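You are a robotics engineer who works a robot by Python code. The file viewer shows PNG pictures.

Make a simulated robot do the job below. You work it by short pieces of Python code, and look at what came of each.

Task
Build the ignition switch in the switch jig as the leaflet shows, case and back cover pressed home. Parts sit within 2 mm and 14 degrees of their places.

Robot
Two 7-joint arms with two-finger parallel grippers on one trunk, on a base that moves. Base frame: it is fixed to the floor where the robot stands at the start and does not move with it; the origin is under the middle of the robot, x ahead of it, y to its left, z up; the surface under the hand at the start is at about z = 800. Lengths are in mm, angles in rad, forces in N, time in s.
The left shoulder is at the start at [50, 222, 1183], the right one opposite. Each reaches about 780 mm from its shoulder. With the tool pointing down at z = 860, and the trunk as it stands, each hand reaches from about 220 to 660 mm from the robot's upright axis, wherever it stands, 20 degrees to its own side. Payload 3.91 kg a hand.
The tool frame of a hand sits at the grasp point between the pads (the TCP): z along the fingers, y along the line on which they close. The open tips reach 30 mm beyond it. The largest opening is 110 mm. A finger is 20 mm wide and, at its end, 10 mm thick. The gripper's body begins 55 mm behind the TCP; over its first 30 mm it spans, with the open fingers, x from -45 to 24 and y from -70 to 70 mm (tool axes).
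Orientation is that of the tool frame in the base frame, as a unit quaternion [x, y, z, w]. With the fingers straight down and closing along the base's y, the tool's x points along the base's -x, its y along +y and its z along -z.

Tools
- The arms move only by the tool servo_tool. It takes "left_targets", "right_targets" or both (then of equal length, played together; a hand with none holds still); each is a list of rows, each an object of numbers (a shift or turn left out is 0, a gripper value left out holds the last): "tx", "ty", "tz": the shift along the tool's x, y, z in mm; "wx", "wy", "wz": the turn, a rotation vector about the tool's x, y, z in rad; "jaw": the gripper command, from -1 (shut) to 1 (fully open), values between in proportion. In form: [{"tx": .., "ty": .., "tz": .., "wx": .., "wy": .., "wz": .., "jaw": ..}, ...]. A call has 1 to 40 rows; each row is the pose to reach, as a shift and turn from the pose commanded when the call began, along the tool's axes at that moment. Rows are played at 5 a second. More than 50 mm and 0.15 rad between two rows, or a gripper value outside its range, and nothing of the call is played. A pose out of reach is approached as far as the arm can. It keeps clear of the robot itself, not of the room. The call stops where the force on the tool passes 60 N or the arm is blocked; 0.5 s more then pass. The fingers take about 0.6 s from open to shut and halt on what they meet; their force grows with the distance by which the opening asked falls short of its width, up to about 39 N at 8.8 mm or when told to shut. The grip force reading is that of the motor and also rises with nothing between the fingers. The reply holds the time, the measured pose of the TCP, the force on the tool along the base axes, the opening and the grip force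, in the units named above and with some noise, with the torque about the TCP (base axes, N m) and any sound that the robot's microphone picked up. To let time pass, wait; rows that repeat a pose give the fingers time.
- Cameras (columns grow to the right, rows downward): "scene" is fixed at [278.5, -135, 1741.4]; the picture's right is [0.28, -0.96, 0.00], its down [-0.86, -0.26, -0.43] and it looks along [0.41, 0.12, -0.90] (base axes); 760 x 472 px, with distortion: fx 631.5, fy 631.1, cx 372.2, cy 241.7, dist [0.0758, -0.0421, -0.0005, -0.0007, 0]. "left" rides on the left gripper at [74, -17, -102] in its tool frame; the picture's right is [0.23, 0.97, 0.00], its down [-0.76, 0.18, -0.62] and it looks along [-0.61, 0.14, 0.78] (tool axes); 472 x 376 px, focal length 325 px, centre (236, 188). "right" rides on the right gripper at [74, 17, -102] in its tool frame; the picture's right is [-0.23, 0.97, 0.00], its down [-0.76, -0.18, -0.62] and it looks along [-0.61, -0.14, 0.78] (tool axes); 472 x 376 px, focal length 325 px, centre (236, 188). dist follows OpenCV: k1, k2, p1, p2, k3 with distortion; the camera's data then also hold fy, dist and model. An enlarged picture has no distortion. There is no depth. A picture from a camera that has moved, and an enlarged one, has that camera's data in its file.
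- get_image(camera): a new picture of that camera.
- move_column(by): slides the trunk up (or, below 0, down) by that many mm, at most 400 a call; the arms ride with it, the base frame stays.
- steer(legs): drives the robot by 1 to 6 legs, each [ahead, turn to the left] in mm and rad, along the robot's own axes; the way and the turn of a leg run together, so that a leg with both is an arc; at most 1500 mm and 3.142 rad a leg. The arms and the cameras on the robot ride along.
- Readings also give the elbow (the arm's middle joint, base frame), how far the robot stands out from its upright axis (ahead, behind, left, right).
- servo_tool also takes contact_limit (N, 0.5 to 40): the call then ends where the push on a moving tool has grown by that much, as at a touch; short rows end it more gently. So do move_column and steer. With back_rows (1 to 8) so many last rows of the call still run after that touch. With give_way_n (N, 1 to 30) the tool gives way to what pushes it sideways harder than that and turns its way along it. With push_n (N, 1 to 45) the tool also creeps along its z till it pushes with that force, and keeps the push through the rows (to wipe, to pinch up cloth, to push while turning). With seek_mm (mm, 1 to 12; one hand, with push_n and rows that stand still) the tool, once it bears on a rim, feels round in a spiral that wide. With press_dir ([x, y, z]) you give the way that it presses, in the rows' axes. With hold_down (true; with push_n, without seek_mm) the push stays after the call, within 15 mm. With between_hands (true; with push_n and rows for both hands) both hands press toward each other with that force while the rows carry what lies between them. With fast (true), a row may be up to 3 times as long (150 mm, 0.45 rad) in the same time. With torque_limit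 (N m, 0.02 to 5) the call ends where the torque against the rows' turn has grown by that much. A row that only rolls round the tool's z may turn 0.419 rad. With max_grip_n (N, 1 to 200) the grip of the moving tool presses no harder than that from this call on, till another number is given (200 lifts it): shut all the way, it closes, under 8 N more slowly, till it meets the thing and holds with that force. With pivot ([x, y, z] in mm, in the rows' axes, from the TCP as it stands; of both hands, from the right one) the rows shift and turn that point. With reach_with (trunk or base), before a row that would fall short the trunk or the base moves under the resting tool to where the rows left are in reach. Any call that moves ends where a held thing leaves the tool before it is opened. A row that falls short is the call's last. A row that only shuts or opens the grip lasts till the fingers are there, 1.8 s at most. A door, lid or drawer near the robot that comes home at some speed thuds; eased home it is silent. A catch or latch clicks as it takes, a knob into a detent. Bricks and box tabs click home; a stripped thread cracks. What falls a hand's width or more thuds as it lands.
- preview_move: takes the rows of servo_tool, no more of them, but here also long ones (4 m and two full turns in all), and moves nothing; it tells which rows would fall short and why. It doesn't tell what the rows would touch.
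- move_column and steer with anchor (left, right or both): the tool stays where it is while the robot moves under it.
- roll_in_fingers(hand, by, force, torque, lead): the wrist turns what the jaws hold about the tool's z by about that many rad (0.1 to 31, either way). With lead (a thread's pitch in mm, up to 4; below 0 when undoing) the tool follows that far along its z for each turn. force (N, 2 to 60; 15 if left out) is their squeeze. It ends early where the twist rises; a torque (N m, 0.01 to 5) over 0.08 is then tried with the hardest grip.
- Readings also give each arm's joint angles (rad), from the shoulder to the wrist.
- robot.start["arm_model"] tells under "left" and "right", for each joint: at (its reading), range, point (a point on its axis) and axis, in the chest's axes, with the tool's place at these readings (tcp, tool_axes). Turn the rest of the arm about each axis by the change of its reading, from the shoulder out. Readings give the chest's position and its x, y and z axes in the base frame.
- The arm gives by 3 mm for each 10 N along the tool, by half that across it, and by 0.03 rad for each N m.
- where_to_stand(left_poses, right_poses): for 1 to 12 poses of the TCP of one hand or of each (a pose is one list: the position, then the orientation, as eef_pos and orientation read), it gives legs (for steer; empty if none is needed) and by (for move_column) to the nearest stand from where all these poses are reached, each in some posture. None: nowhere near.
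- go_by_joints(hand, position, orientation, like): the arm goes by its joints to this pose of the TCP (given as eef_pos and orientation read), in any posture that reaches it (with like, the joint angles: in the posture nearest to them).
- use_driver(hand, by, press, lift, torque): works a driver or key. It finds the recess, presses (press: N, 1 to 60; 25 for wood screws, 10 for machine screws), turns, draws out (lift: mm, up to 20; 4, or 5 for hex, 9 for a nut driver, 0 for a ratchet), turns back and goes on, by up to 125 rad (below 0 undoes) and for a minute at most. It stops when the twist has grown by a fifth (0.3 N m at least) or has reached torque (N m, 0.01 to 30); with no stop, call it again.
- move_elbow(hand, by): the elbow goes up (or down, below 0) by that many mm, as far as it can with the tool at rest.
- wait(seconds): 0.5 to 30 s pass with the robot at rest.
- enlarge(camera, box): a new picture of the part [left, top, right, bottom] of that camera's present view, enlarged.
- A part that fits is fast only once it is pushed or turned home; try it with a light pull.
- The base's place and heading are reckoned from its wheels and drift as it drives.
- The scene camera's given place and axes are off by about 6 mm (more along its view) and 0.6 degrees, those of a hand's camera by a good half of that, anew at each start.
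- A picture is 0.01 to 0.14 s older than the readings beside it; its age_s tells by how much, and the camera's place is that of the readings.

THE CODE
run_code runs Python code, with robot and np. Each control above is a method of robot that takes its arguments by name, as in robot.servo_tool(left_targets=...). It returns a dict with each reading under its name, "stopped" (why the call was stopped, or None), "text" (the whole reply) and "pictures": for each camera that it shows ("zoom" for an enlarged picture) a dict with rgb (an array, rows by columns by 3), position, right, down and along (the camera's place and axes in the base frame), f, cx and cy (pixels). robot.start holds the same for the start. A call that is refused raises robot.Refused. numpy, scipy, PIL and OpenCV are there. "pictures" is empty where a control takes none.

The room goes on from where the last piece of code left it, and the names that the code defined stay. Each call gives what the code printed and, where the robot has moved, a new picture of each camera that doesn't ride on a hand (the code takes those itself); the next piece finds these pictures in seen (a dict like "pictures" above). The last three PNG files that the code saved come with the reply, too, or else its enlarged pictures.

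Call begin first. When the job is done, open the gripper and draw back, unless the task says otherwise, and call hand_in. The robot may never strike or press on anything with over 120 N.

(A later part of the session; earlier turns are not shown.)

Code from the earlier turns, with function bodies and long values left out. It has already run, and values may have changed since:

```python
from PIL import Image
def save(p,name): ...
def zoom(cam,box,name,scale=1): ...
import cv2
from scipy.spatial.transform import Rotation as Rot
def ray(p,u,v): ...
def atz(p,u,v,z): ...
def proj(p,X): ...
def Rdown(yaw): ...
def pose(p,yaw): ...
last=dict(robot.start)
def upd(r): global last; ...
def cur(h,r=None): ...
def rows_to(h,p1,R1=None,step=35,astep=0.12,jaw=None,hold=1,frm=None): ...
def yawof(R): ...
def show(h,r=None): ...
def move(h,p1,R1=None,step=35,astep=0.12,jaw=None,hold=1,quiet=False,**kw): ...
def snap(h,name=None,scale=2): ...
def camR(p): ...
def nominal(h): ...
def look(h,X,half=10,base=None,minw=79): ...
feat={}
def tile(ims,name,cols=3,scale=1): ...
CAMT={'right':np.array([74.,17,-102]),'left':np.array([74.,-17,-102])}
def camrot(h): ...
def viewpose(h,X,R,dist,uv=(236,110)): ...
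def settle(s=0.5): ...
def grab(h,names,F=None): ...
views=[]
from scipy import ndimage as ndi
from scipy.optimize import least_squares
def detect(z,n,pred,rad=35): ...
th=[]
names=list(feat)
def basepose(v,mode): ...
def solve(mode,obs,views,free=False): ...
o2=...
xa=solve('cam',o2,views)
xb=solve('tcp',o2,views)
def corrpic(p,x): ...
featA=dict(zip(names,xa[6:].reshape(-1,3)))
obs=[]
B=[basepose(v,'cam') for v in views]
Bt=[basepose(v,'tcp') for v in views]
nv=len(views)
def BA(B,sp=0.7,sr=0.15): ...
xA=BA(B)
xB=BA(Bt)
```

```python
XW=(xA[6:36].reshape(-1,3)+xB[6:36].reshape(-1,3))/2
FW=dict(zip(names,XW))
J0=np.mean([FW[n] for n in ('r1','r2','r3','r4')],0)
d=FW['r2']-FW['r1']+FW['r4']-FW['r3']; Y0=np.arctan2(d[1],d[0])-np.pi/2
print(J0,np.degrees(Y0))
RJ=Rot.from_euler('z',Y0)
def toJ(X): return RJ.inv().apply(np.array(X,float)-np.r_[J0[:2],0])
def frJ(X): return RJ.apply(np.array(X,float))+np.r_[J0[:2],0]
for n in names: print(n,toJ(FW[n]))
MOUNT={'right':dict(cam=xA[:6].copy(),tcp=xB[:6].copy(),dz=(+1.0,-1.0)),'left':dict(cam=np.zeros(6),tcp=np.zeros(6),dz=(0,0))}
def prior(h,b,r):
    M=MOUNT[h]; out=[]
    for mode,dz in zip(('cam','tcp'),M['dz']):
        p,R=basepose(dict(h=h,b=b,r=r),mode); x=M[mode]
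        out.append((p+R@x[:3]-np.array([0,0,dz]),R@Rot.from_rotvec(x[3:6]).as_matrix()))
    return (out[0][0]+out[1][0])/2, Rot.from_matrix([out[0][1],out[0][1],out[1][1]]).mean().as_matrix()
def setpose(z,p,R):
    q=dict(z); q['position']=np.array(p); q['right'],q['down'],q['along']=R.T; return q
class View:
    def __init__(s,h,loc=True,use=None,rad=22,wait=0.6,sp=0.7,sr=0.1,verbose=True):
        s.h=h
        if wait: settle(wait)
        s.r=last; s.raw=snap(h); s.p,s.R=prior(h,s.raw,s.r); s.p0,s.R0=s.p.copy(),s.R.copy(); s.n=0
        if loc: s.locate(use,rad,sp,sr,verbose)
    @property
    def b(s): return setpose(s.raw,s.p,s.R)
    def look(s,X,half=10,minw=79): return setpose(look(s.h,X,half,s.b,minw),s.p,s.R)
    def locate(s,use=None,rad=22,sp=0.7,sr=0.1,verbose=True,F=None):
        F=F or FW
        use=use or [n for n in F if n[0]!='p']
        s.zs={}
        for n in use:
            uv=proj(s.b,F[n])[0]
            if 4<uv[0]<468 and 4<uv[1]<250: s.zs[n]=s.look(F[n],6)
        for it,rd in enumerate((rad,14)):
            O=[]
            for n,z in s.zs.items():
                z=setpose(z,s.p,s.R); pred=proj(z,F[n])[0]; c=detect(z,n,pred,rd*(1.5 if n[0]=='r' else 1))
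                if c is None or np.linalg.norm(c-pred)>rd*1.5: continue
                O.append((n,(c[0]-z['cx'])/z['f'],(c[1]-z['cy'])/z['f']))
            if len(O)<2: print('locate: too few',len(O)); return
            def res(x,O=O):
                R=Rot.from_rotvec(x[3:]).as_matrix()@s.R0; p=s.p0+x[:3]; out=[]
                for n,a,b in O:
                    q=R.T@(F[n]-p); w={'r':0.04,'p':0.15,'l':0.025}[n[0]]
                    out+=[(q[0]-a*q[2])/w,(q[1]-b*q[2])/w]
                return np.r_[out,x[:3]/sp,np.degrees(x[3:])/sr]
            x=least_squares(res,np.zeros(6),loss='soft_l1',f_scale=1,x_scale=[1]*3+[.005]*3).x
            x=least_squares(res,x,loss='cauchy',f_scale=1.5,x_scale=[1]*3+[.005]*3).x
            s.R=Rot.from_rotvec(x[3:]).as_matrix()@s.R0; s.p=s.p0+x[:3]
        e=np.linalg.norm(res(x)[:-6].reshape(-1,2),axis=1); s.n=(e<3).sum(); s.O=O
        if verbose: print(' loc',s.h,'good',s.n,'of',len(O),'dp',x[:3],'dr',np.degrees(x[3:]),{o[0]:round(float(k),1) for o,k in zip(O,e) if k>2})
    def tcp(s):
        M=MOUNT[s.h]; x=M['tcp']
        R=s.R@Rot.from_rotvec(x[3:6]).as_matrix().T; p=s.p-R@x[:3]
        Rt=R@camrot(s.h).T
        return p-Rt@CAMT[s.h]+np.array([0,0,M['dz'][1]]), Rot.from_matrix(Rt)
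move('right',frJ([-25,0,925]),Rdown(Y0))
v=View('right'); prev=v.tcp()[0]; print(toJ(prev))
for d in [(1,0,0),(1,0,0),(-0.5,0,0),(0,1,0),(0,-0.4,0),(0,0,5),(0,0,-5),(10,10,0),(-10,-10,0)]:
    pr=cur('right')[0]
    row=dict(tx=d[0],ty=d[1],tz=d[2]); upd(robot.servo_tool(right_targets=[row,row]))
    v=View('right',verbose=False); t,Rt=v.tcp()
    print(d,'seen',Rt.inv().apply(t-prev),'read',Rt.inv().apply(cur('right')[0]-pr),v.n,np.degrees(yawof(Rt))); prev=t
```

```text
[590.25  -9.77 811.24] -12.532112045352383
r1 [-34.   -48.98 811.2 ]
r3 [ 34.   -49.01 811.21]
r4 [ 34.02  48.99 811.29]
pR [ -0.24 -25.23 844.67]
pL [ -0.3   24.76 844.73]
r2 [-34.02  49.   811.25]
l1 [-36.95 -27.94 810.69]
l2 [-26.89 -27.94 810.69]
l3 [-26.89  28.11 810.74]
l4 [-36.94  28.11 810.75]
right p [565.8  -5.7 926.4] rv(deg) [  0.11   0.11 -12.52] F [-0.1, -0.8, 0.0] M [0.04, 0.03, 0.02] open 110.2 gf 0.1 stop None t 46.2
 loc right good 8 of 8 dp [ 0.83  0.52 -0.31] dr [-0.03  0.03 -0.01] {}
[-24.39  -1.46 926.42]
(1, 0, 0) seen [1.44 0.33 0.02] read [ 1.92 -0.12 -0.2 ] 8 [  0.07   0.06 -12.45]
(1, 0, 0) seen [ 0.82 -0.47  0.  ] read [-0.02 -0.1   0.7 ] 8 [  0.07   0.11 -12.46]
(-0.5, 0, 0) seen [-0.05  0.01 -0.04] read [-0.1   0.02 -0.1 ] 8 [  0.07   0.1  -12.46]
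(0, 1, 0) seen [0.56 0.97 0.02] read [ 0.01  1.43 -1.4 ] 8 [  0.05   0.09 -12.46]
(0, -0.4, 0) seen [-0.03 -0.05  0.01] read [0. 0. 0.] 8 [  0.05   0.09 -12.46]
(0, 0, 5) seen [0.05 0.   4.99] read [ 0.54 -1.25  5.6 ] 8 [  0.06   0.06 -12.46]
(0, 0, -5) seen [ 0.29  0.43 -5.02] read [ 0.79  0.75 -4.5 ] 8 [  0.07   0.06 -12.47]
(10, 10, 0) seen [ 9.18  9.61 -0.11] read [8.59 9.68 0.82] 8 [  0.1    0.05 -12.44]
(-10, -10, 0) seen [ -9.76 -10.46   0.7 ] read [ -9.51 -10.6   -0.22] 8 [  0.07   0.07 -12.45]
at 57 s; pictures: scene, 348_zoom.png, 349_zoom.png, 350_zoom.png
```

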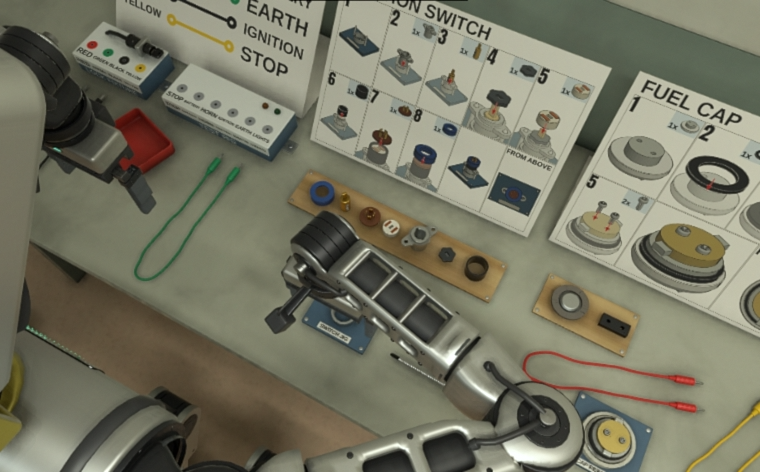

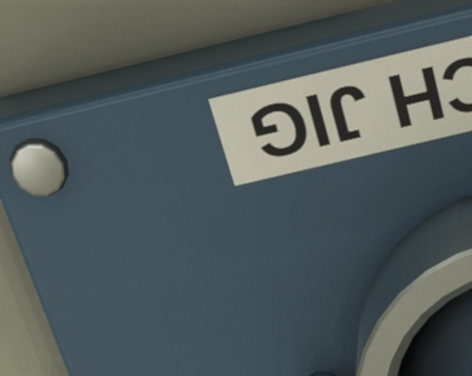

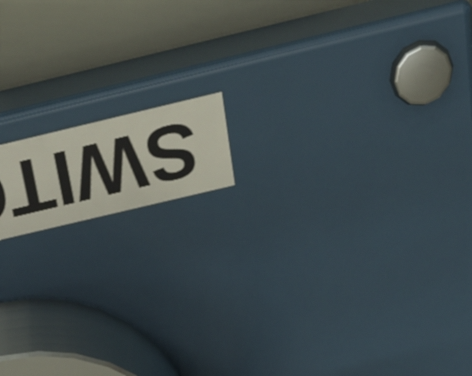

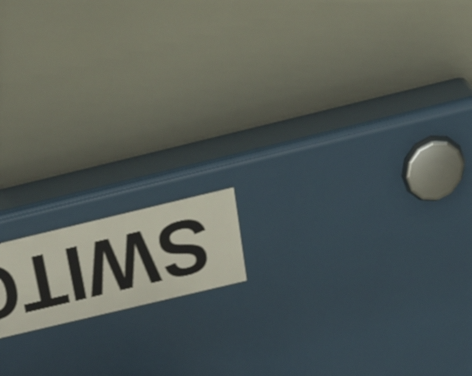

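```python
def Lpose(az,tilt,X,dist,uv=(236,115)):
    # az: direction (deg, J frame) from which the camera looks; tilt: tool z below the horizontal; camera on top
    a=np.radians(az); t=np.radians(tilt)
    hdir=-np.array([np.cos(a),np.sin(a),0]); z=hdir*np.cos(t)-np.array([0,0,np.sin(t)]); x=hdir*np.sin(t)+np.array([0,0,np.cos(t)])
    R=RJ*Rot.from_matrix(np.stack([x,np.cross(z,x),z],1))
    return viewpose('left',X,R,dist,uv),R
for az in (70,90,110,130):
    p,R=Lpose(az,2,frJ([0,0,840]),275)
    rows=rows_to('left',p,R,hold=0)
    print(az,toJ(p),len(rows),robot.preview_move(left_targets=rows)['text'])
```

```text
70 [ 58.47 131.88 887.87] 16 every row is in reach
90 [  9.84 143.92 887.87] 18 every row is in reach
110 [-39.98 138.61 887.87] 20 every row is in reach
130 [-84.98 116.57 887.87] 22 left hand would fall short: row 22 (row 22: the arm would meet the robot's body; short by 6.0 mm and 0.052 rad; another posture of the arm reaches the last pose; with reach_with the robot looks for a place from which the rows are in reach)
at 57 s; pictures: scene
```

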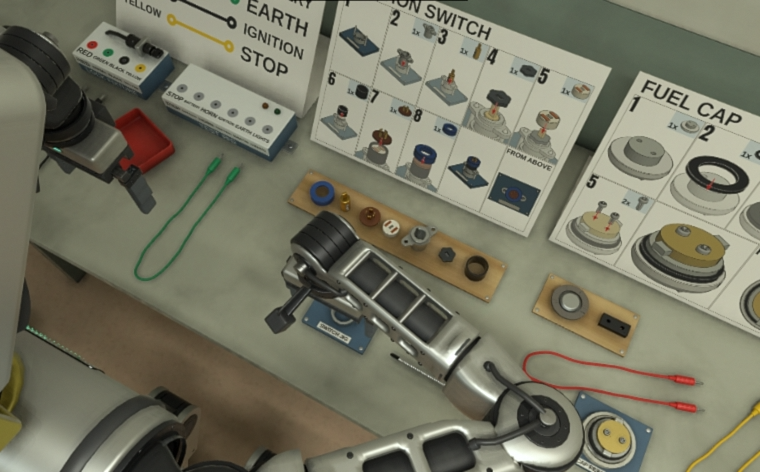

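```python
pL,RL=Lpose(100,4,frJ([0,0,840]),275)
print(toJ(pL))
move('left',pL+[0,0,130],RL); print(last['left_elbow'],last['left_joint angles'])
move('left',pL+[0,0,40],RL); print(last['left_elbow'],last['left_joint angles'])
move('left',pL,RL,contact_limit=6); print(last['left_elbow'],last['left_joint angles'])
vl=View('left',loc=False); save(vl.raw,'a.png')
z=vl.look(frJ([0,0,825]),55); im=z['rgb'].copy()
im=cv2.resize(im,None,fx=2,fy=2,interpolation=cv2.INTER_CUBIC)
for n in names:
    u=proj(z,FW[n])[0]*2; cv2.drawMarker(im,(int(u[0]),int(u[1])),(255,0,0),cv2.MARKER_CROSS,10,1); cv2.putText(im,n,(int(u[0])+5,int(u[1])),0,0.5,(255,255,0))
Image.fromarray(im).save('b.png')
```

```text
[-15.   141.71 892.86]
left p [ 605.7  132.8 1023.5] rv(deg) [-64.71  67.44  68.95] F [-0.6, 0.3, 0.0] M [-0.02, 0.03, -0.01] open 110.1 gf 0.0 stop None t 60.8
[559.0, 603.6, 1059.9] [0.885, 0.899, -1.339, 2.162, 2.419, -0.182, 1.761]
left p [605.3 130.9 932.3] rv(deg) [-64.35  67.63  69.28] F [0.0, 0.1, -0.7] M [-0.02, -0.02, -0.01] open 110.1 gf 0.0 stop None t 61.9
[513.9, 585.1, 991.0] [0.522, 0.775, -1.157, 1.941, 2.447, -0.354, 1.447]
left p [607.6 133.7 893.2] rv(deg) [-64.46  67.47  69.39] F [-0.4, 0.1, 0.3] M [0.01, -0.02, 0.02] open 110.1 gf 0.1 stop None t 63.9
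[496.6, 577.8, 970.7] [0.417, 0.714, -1.094, 1.82, 2.457, -0.443, 1.335]
at 64 s; pictures: scene, a.png, b.png
```

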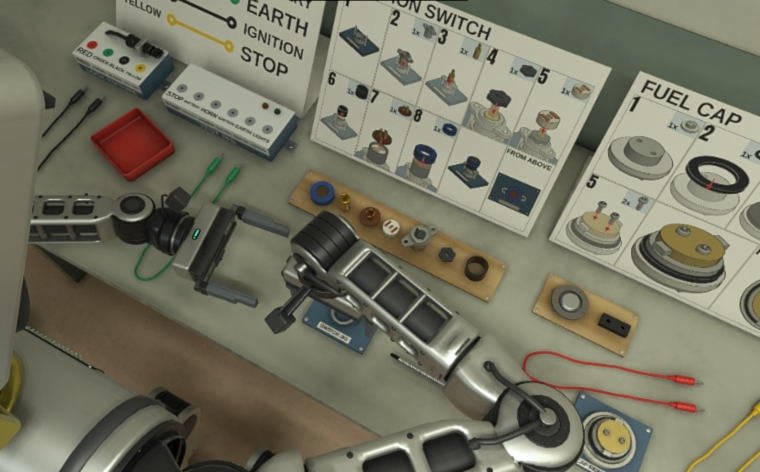

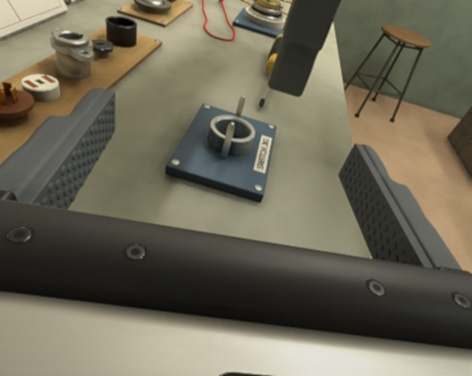

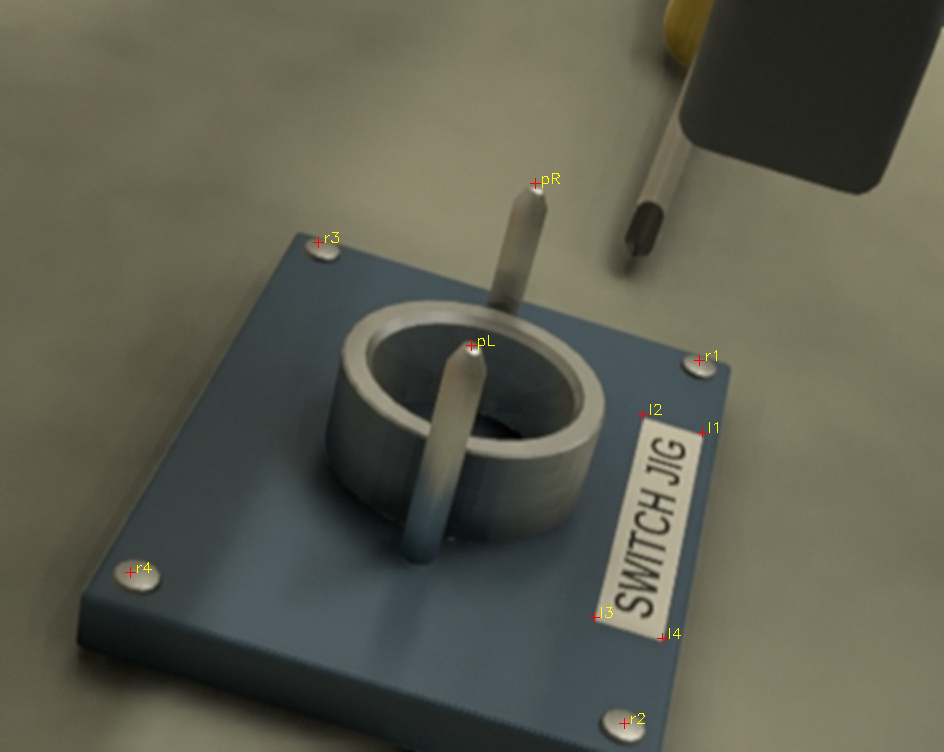

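```python
vl.locate(use=names,rad=25,sp=3,sr=0.4)
def setmount(v):
    for mode in ('cam','tcp'):
        p,R=basepose(dict(h=v.h,b=v.raw,r=v.r),mode)
        MOUNT[v.h][mode]=np.r_[R.T@(v.p-p),Rot.from_matrix(R.T@v.R).as_rotvec()]
setmount(vl); print(MOUNT['left']['cam'][:3],np.degrees(MOUNT['left']['cam'][3:]))
off=np.array([590.25-574.56,-9.77+2.07,0])
PARTS={n:np.array(p)+off for n,p in dict(cover=[771.89,99.74,818],plug=[760.03,54.84,830],term=[753.29,9.76,810],rotor=[740.92,-30.03,815],hous=[727.07,-81.34,838],cam=[720.17,-130.25,810],case=[704.4,-178.84,828]).items()}
for n,p in PARTS.items(): print(n,toJ(p))
SV={n:[] for n in PARTS}
ims=[]
for n in ('rotor','hous','cam','case'):
    z=vl.look(PARTS[n]-[0,0,8],25); SV[n].append(z); ims.append(z['rgb'])
tile(ims,'a.png',cols=2,scale=1.4)
move('right',frJ([60,-20,1000]),Rdown(Y0))
v=View('right'); save(v.raw,'b.png')
```

```text
loc left good 7 of 8 dp [0.71 2.11 2.28] dr [0.05 0.05 0.07] {'pL': 3.7}
[-0.2  -0.85 -3.99] [-0.04 -0.08 -0.01]
cover [170.54 142.2  818.  ]
plug [168.7  95.8 830. ]
term [171.91  50.33 810.  ]
rotor [168.47   8.81 815.  ]
hous [166.08 -44.29 838.  ]
cam [169.96 -93.53 810.  ]
case [ 165.11 -144.38  828.  ]
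right p [ 646.2  -40.3 1001.2] rv(deg) [  0.23   0.23 -12.52] F [1.2, -0.2, 0.2] M [0.02, 0.0, -0.03] open 110.2 gf 0.0 stop None t 65.6
locate: too few 1
at 66 s; pictures: scene, a.png, b.png
```

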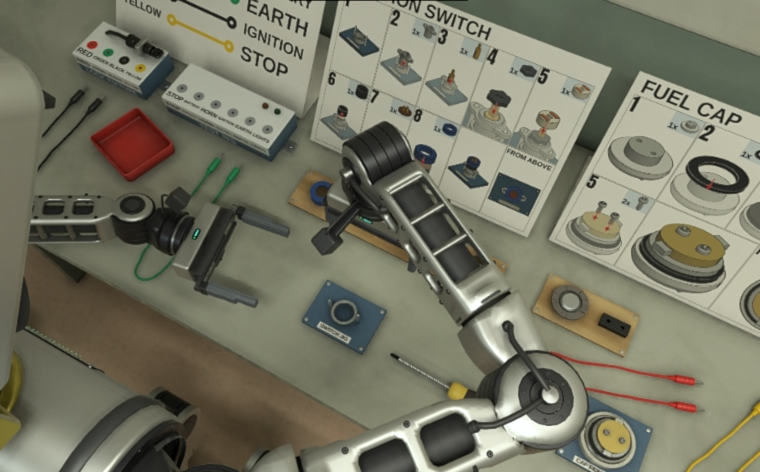

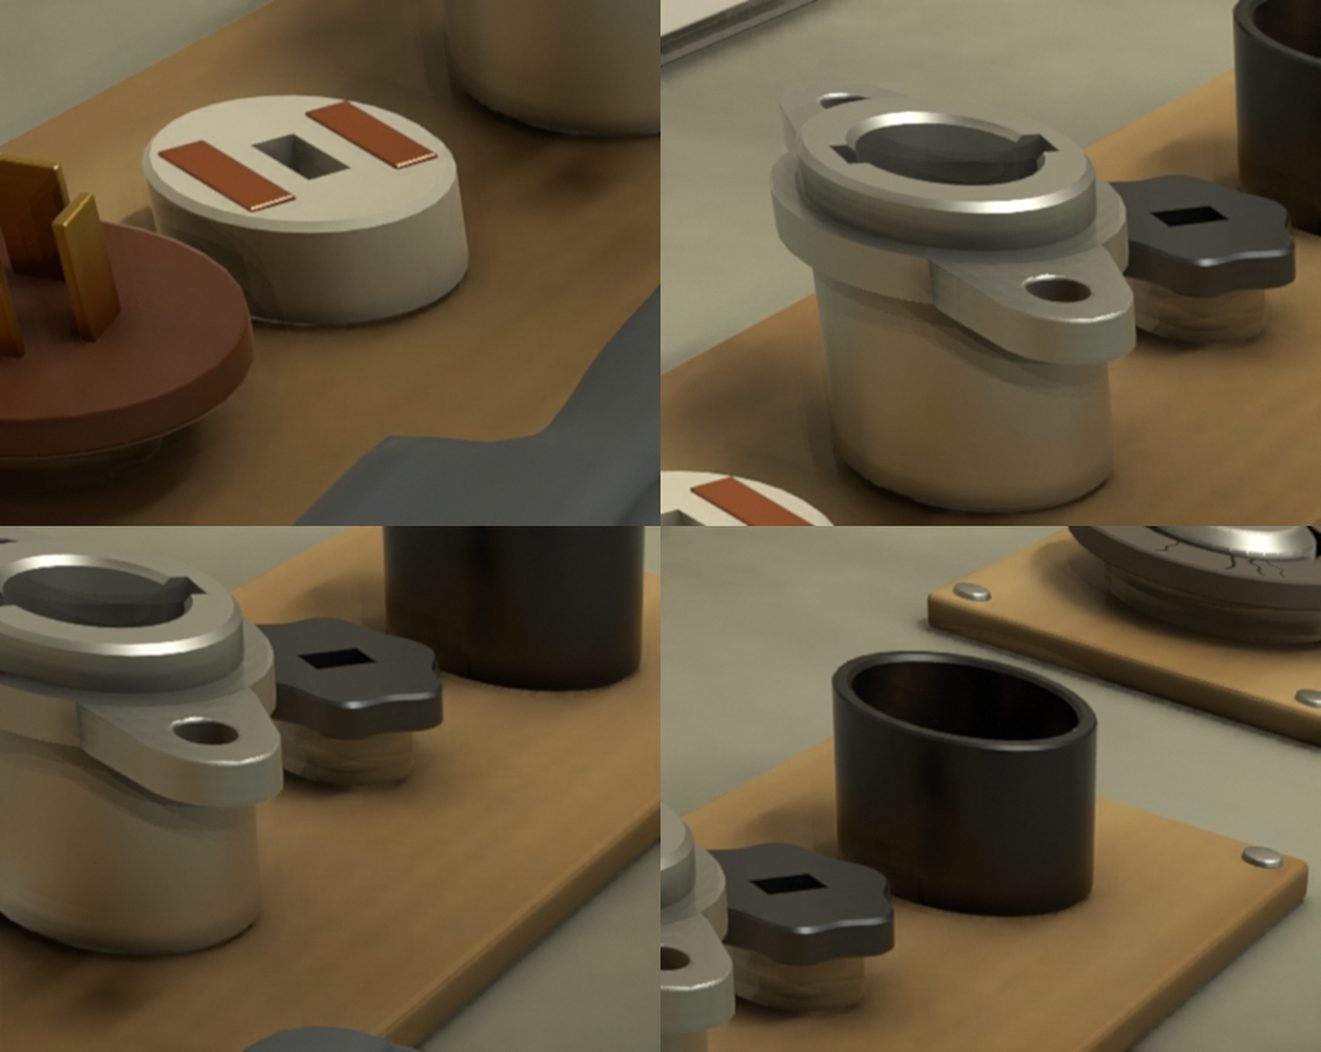

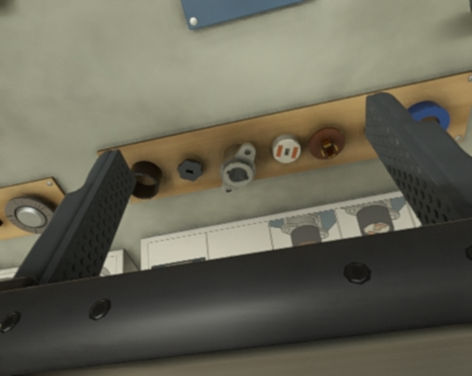

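```python
def survey(v,ns,half=25):
    ims=[]
    for n in ns:
        uv=proj(v.b,PARTS[n])[0]
        if 15<uv[0]<457 and 15<uv[1]<230:
            z=v.look(PARTS[n]-[0,0,3],half); z['loc']=v.n; SV[n].append(z); ims.append(z['rgb'])
    return ims
move('right',frJ([-5,-40,1010]),Rdown(Y0))
v=View('right'); ims=survey(v,['case','cam','hous','rotor','term'])
move('right',frJ([-5,70,1030]),Rdown(Y0))
v=View('right'); ims+=survey(v,['rotor','term','plug','cover'])
tile(ims,'a.png',cols=3)
ims=[]
for y,ns in ((115,['term','plug','cover']),(10,['hous','rotor','term']),(-95,['case','cam','hous'])):
    move('right',frJ([170+15,y,960]),Rdown(Y0))
    v=View('right',loc=False); ims+=survey(v,ns,28)
tile(ims,'b.png',cols=3)
```

```text
right p [ 575.   -49.6 1007.3] rv(deg) [  0.11  -0.23 -12.4 ] F [0.0, -0.1, 0.2] M [0.0, 0.0, -0.03] open 110.2 gf 0.1 stop None t 67.3
 loc right good 4 of 4 dp [ 0.02 -0.16 -0.02] dr [ 0.04 -0.03 -0.07] {}
right p [ 601.5   59.4 1033.3] rv(deg) [ -0.11   0.   -12.86] F [-0.3, 0.3, -0.7] M [0.01, 0.0, 0.01] open 110.2 gf 0.1 stop None t 69.3
 loc right good 8 of 8 dp [-0.26 -0.81 -0.42] dr [ 0.    0.   -0.03] {}
right p [794.7  58.5 959.7] rv(deg) [  0.     0.11 -12.86] F [0.0, -0.2, -0.2] M [0.01, 0.01, 0.01] open 110.2 gf 0.0 stop None t 71.6
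right p [774.2 -36.4 957.8] rv(deg) [  0.     0.11 -12.17] F [-0.8, 0.9, -0.7] M [0.01, -0.03, 0.01] open 110.2 gf 0.0 stop None t 73.3
right p [ 750.3 -144.7  961.5] rv(deg) [  0.     0.11 -12.17] F [-0.4, 0.3, -0.4] M [-0.01, 0.0, 0.0] open 110.2 gf 0.0 stop None t 75.3
at 76 s; pictures: scene, a.png, b.png
```

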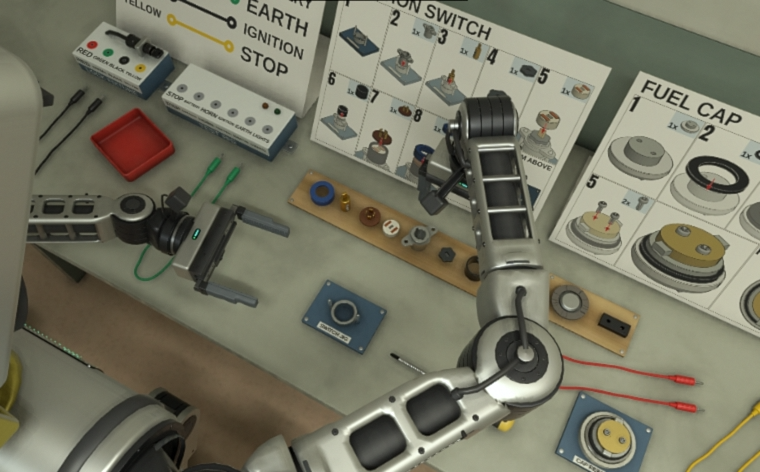

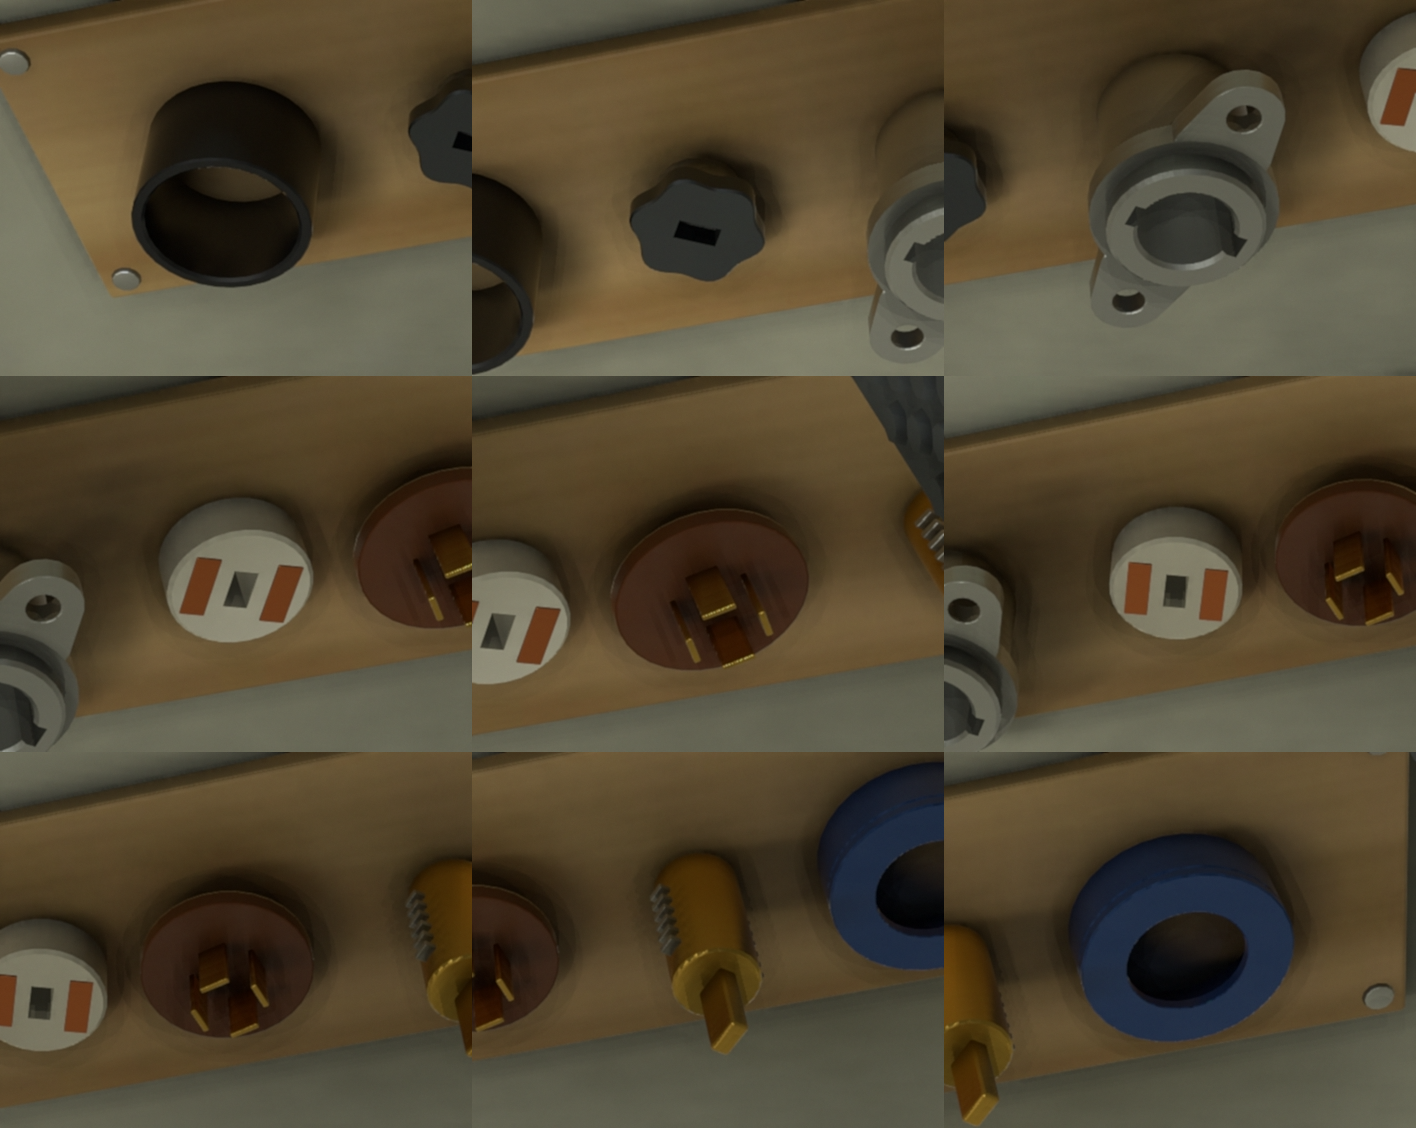

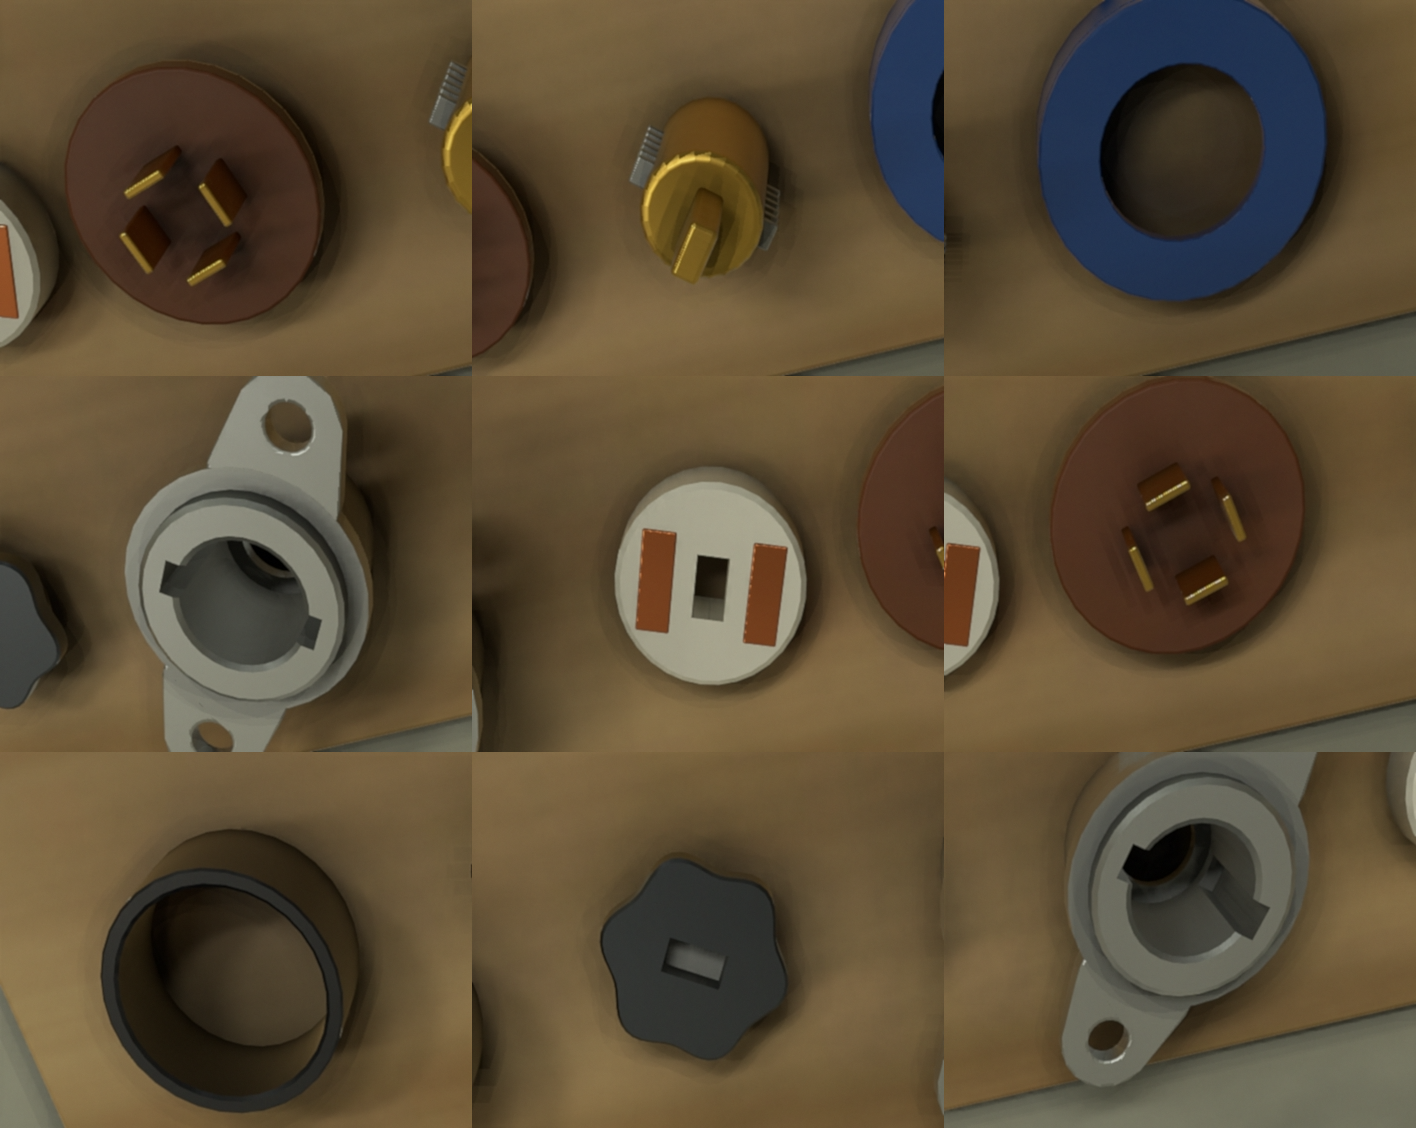

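```python
def tri(ps,uvs):
    A=np.zeros((3,3)); b=np.zeros(3); L=[]
    for p,uv in zip(ps,uvs):
        if uv is None: continue
        o,d=ray(p,*uv); M=np.eye(3)-np.outer(d,d); A+=M; b+=M@o; L.append((o,M))
    X=np.linalg.solve(A,b); return toJ(X),np.array([np.linalg.norm(M@(X-o)) for o,M in L])
print({n:len(v) for n,v in SV.items()})
print('case',tri(SV['case'],[(217,125),(222,222),(222,238)]))
print('cam',tri(SV['cam'],[(241,95.7),(225,233),(222,211)]))
print('hous',tri(SV['hous'],[(203,108.6),(242,223),(241,226),(249,136)]))
print('ear1',tri(SV['hous'],[(283,207),(299,118),(288,50),None]))
print('ear2',tri(SV['hous'],[(131,73),(184,300),None,(165,288)]))
print('rotor',tri(SV['rotor'],[(215.7,112),(240,214),(232,215),(238,212)]))
print('term',tri(SV['term'],[(240,218),(227,216),(193,195),(233,142)]))
print('tang',tri(SV['plug'],[(255,282),(222,254)]),'shoulder',tri(SV['plug'],[(245,231),(230,214)]))
print('cover',tri(SV['cover'],[(243,206),(238,152)]))
def rect(z,c,zz,half=22,s=10,grid=True):
    # top view on plane zz; up = +xJ, left = +yJ
    n=int(2*half*s); g=(np.arange(n)+.5)/s-half
    Y,X=np.meshgrid(c[1]-g,c[0]-g)
    uv=proj(z,frJ(np.stack([X.ravel(),Y.ravel(),np.full(X.size,zz)],1))).reshape(n,n,2).astype(np.float32)-0.5
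    im=cv2.remap(z['rgb'],uv[...,0],uv[...,1],cv2.INTER_CUBIC)
    if grid:
        for a in np.arange(-20,21,5):
            for b in np.arange(-20,21,5):
                if abs(a)<half and abs(b)<half: cv2.circle(im,(int((half+a)*s),int((half+b)*s)),1 if (a or b) else 2,(0,255,0),-1)
    return im
def bright(im,g=0.7): return (255*(im/255.)**g).astype(np.uint8)
```

```text
{'cover': 2, 'plug': 2, 'term': 4, 'rotor': 4, 'hous': 4, 'cam': 3, 'case': 3}
case (array([ 170.21, -148.03,  829.19]), array([0.14, 0.17, 0.05]))
cam (array([170.52, -96.23, 818.7 ]), array([0.43, 0.07, 0.42]))
hous (array([170.12, -43.86, 841.08]), array([0.53, 0.78, 0.22, 0.44]))
ear1 (array([149.69, -29.51, 836.96]), array([0.12, 0.25, 0.34]))
ear2 (array([191.25, -58.35, 836.84]), array([0.23, 0.43, 0.25]))
rotor (array([170.06,   8.15, 818.06]), array([0.33, 0.28, 0.06, 0.47]))
term (array([168.68,  48.26, 820.19]), array([0.23, 0.17, 0.61, 0.83]))
tang (array([169.28,  95.52, 855.24]), array([0.13, 0.13])) shoulder (array([168.35,  95.92, 841.09]), array([0.01, 0.01]))
cover (array([169.77, 141.93, 822.48]), array([0.22, 0.22]))
at 76 s; pictures: none, as the robot has not moved
```

```python
def circ(r,z,cx=0,cy=0,n=48,vis='all',a0=0,a1=360):
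    a=np.radians(np.linspace(a0,a1,n,endpoint=False)); 
    return dict(X=np.stack([cx+r*np.cos(a),cy+r*np.sin(a),np.full(n,z)],1),T=np.stack([-np.sin(a),np.cos(a),0*a],1),N=np.stack([np.cos(a),np.sin(a),0*a],1),vis=vis)
def seg(p,q,n=8,m=0.15,N=None,vis='all'):
    p=np.array(p,float);q=np.array(q,float); s=np.linspace(m,1-m,n)[:,None]
    return dict(X=p+s*(q-p),T=np.tile((q-p)/np.linalg.norm(q-p),(n,1)),N=None if N is None else np.tile(np.array(N,float),(n,1)),vis=vis)
def rectc(a,b,z,cx=0,cy=0,n=6):
    c=[(cx-a/2,cy-b/2,z),(cx+a/2,cy-b/2,z),(cx+a/2,cy+b/2,z),(cx-a/2,cy+b/2,z)]
    return [seg(c[i],c[(i+1)%4],n) for i in range(4)]
def sil(r,z0,z1,cam,n=10):
    d=np.hypot(cam[0],cam[1]); a=np.arctan2(cam[1],cam[0]); b=np.arccos(min(1,r/d))
    return [seg((r*np.cos(a+s*b),r*np.sin(a+s*b),z0),(r*np.cos(a+s*b),r*np.sin(a+s*b),z1),n,0.05) for s in (1,-1)]
def Rp(P): return Rot.from_rotvec(np.radians([P.get('ax',0),P.get('ay',0),0]))*Rot.from_euler('z',np.radians(P.get('yaw',0)))
def world(model,P,z):
    R=Rp(P); t=np.array([P['x'],P['y'],P['z']]); cam=R.inv().apply(toJ(z['position'])-t)
    cs=model(P,cam,z); X=[];T=[];V=[]
    for c in cs:
        X.append(c['X']);T.append(c['T'])
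        if c['vis']=='all': V.append(np.ones(len(c['X']),bool))
        else:
            d=cam-c['X']; d[:,2]=0; d/=np.linalg.norm(d,axis=1)[:,None]; k=(d*c['N']).sum(1)
            V.append(k>0.1 if c['vis']=='near' else k<-0.1)
    X=np.concatenate(X);T=np.concatenate(T)
    return frJ(R.apply(X)+t),(RJ*R).apply(T),np.concatenate(V)
def findedges(z,X,T,V,radmm,thr=2.0):
    uv=proj(z,X); t=proj(z,X+0.1*T)-uv; t/=np.linalg.norm(t,axis=1)[:,None]+1e-9; nn=np.stack([-t[:,1],t[:,0]],1)
    dep=(X-z['position'])@z['along']; sc=dep/z['f']
    if 'g' not in z: z['g']=cv2.GaussianBlur((255*(z['rgb']/255.)**0.7).astype(np.float32),(0,0),0.8)
    k=max(2.5,radmm/np.median(sc)); s=np.arange(-k-1,k+1.01,0.25); prof=0
    for o in (-2,-1,0,1,2):
        M=(uv[:,None]+s[None,:,None]*nn[:,None]+o*t[:,None]-0.5).astype(np.float32)
        prof=prof+cv2.remap(z['g'],M[...,0],M[...,1],cv2.INTER_CUBIC,borderMode=cv2.BORDER_REPLICATE)/5
    G=np.linalg.norm(prof[:,4:]-prof[:,:-4],axis=2); ss=s[2:-2]
    Gw=G*np.exp(-0.5*(ss/k)**2)
    pk=np.zeros_like(G,bool); pk[:,1:-1]=(G[:,1:-1]>=G[:,2:])&(G[:,1:-1]>=G[:,:-2])
    Gw=np.where(pk,Gw,0); i=Gw.argmax(1); g=Gw.max(1)
    H,W=z['rgb'].shape[:2]
    ok=V&(g>thr)&(uv[:,0]>3)&(uv[:,0]<W-3)&(uv[:,1]>3)&(uv[:,1]<H-3)
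    if 'occ' in z: ok&=~z['occ'](X)
    return ok,uv+ss[i][:,None]*nn,nn,sc
def fit(zs,model,P,free,sched=(1.2,0.7,0.4,0.3),shift=None,name=None,cols=None,scale=1.0,pri=None,verbose=True):
    P=dict(P); sh=np.zeros((len(zs),2)); shift=shift if shift is not None else [0.02]*len(zs); P0=dict(P)
    def zsft(z,s):
        if 'g' not in z: z['g']=cv2.GaussianBlur((255*(z['rgb']/255.)**0.7).astype(np.float32),(0,0),0.8)
        q=dict(z); q['position']=z['position']+s[0]*z['right']+s[1]*z['down']; return q
    for rad in sched:
        E=[]
        for z,s in zip(zs,sh):
            q=zsft(z,s); E.append(findedges(q,*world(model,P,z),rad))
        def res(x):
            Q=dict(P); Q.update(zip(free,x)); S=x[len(free):].reshape(-1,2); out=[]
            for z,s,(ok,tg,nn,sc) in zip(zs,S,E):
                X=world(model,Q,z)[0]; out.append((((proj(zsft(z,s),X)-tg)*nn).sum(1)*sc)[ok])
            out.append((S/np.array(shift)[:,None]).ravel()*0.15)
            if pri: out.append(np.array([(Q[k]-P0[k])/sg*0.15 for k,sg in pri.items()]))
            return np.concatenate(out)
        s=least_squares(res,np.r_[[P[k] for k in free],sh.ravel()],loss='cauchy',f_scale=max(0.08,rad/4))
        P.update(zip(free,map(float,s.x))); sh=s.x[len(free):].reshape(-1,2)
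    if verbose: print({k:round(P[k],2) for k in free},'med',round(float(np.median(np.abs(s.fun))),3),'n',len(s.fun),'shift',sh.ravel())
    if name: tile([overlay(zsft(z,s),model,P,scale,e) for z,s,e in zip(zs,sh,E)],name,cols=cols or min(len(zs),2))
    P['_sh']=sh
    return P
def overlay(z,model,P,scale=1.5,e=None,col=(0,255,0)):
    im=cv2.resize(bright(z['rgb']),None,fx=scale,fy=scale,interpolation=cv2.INTER_CUBIC)
    X,T,V=world(model,P,z)
    for i,u in enumerate(proj(z,X)*scale):
        if V[i]: cv2.circle(im,(int(u[0]*16-8),int(u[1]*16-8)),14,col if e is None or e[0][i] else (255,0,255),-1,cv2.LINE_AA,4)
    return im
def m_hous(P,cam,z):
    return [circ(P['rs']-P['ch'],0),circ(P['rb'],0),circ(P['rh'],P['zf'],P['e'],0,n=24),circ(P['rh'],P['zf'],-P['e'],0,n=24),
            circ(P['rf'],P['zf'],n=14,a0=50,a1=130),circ(P['rf'],P['zf'],n=14,a0=230,a1=310),circ(P['rc'],P['zb'],vis='near')]+(sil(P['rc'],P['zb']+2,-14,cam) if z['h']=='left' else [])
H=dict(x=170.3,y=-43.9,z=841,yaw=-34.8,rs=15,ch=1,rb=9.5,rh=3,e=25.2,zf=-4,rf=17.5,rc=14.5,zb=-34)
H=fit(SV['hous'],m_hous,H,['x','y','z','yaw','rs','rb','rh','e','zf','rf','rc','zb'],shift=[.4,.2,.7,.7],name='a.png',scale=1.6)
```

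```text
{'x': 169.9, 'y': -44.0, 'z': 841.73, 'yaw': -35.05, 'rs': 15.94, 'rb': 9.11, 'rh': 3.19, 'e': 24.9, 'zf': -4.23, 'rf': 17.95, 'rc': 14.89, 'zb': -34.29} med 0.044 n 690 shift [-0.07 -0.53 -0.04 -0.02 -0.75 -0.28  0.01 -1.06]
at 76 s; pictures: a.png
```

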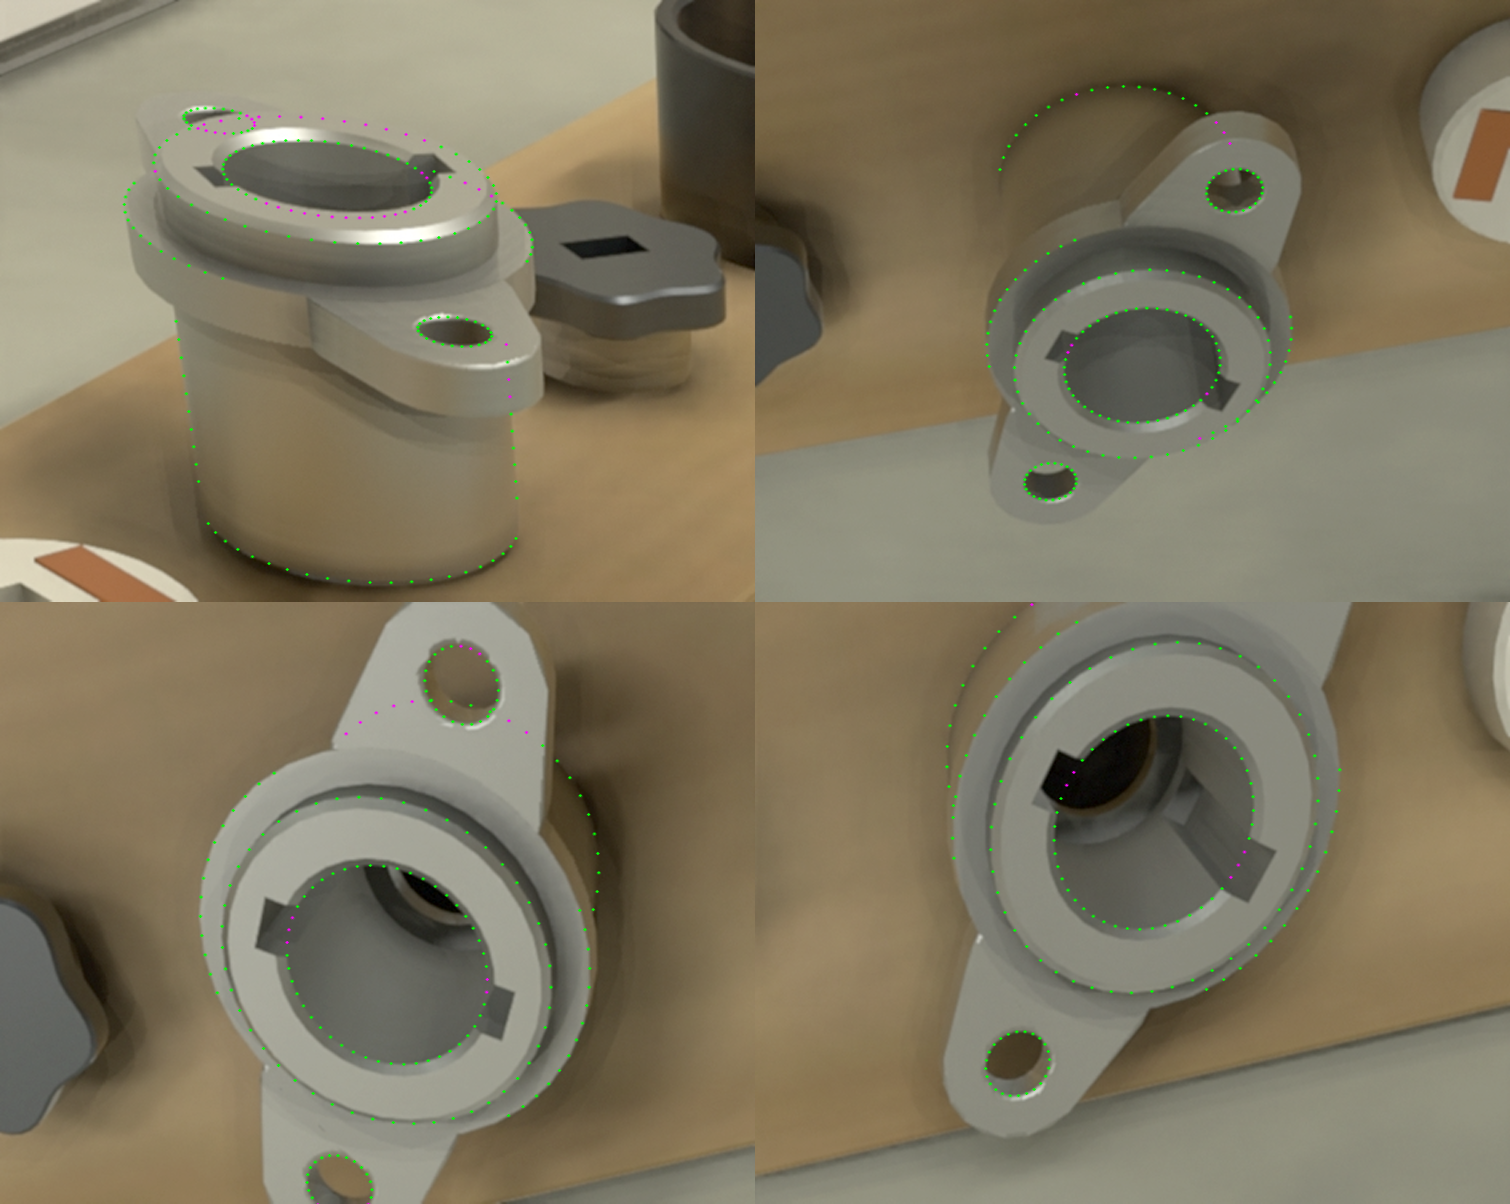

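```python
def m_rotor(P,cam,z):
    return [circ(P['r']-0.7,0),circ(P['r'],P['zb'],vis='near')]+rectc(P['a'],P['b'],0)+rectc(P['sa'],P['sb'],P['sz'],0,P['sy'])+rectc(P['sa'],P['sb'],P['sz'],0,-P['sy'])+(sil(P['r'],P['zb']+1,-1.5,cam) if z['h']=='left' else [])
def m_cam(P,cam,z):
    a=np.linspace(0,2*np.pi,72,endpoint=False); r=P['r']+P['am']*np.cos(6*(a-np.radians(P['ph']))); dr=-6*P['am']*np.sin(6*(a-np.radians(P['ph'])))
    X=np.stack([r*np.cos(a),r*np.sin(a),0*a],1); T=np.stack([dr*np.cos(a)-r*np.sin(a),dr*np.sin(a)+r*np.cos(a),0*a],1); T/=np.linalg.norm(T,axis=1)[:,None]
    N=np.stack([np.cos(a),np.sin(a),0*a],1)
    return [dict(X=X+[0,0,-0.3],T=T,N=N,vis='far'),dict(X=X+[0,0,P['zb']],T=T,N=N,vis='near')]+rectc(P['a'],P['b'],0,n=8)
def m_case(P,cam,z):
    return [circ(P['r'],-0.4,vis='far'),circ(P['ri'],-0.2),circ(P['r'],P['zb'],vis='near')]+sil(P['r'],P['zb']+1,-1.5,cam)
ims=[rect(SV['rotor'][3],(170,8.1),818.1),rect(SV['cam'][2],(170.5,-96.2),818.7),rect(SV['plug'][1],(169.3,95.5),855.2),rect(SV['plug'][1],(168.6,95.8),841.1),rect(SV['term'][3],(168.7,48.3),820.2),rect(SV['term'][3],(168.7,48.3),832),rect(SV['cover'][1],(169.8,142),822.5),rect(SV['case'][2],(170.2,-148),829.2),rect(SV['hous'][2],(169.9,-44),842.5)]
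tile([bright(i) for i in ims],'a.png',cols=3)
```

```text
at 76 s; pictures: a.png
```

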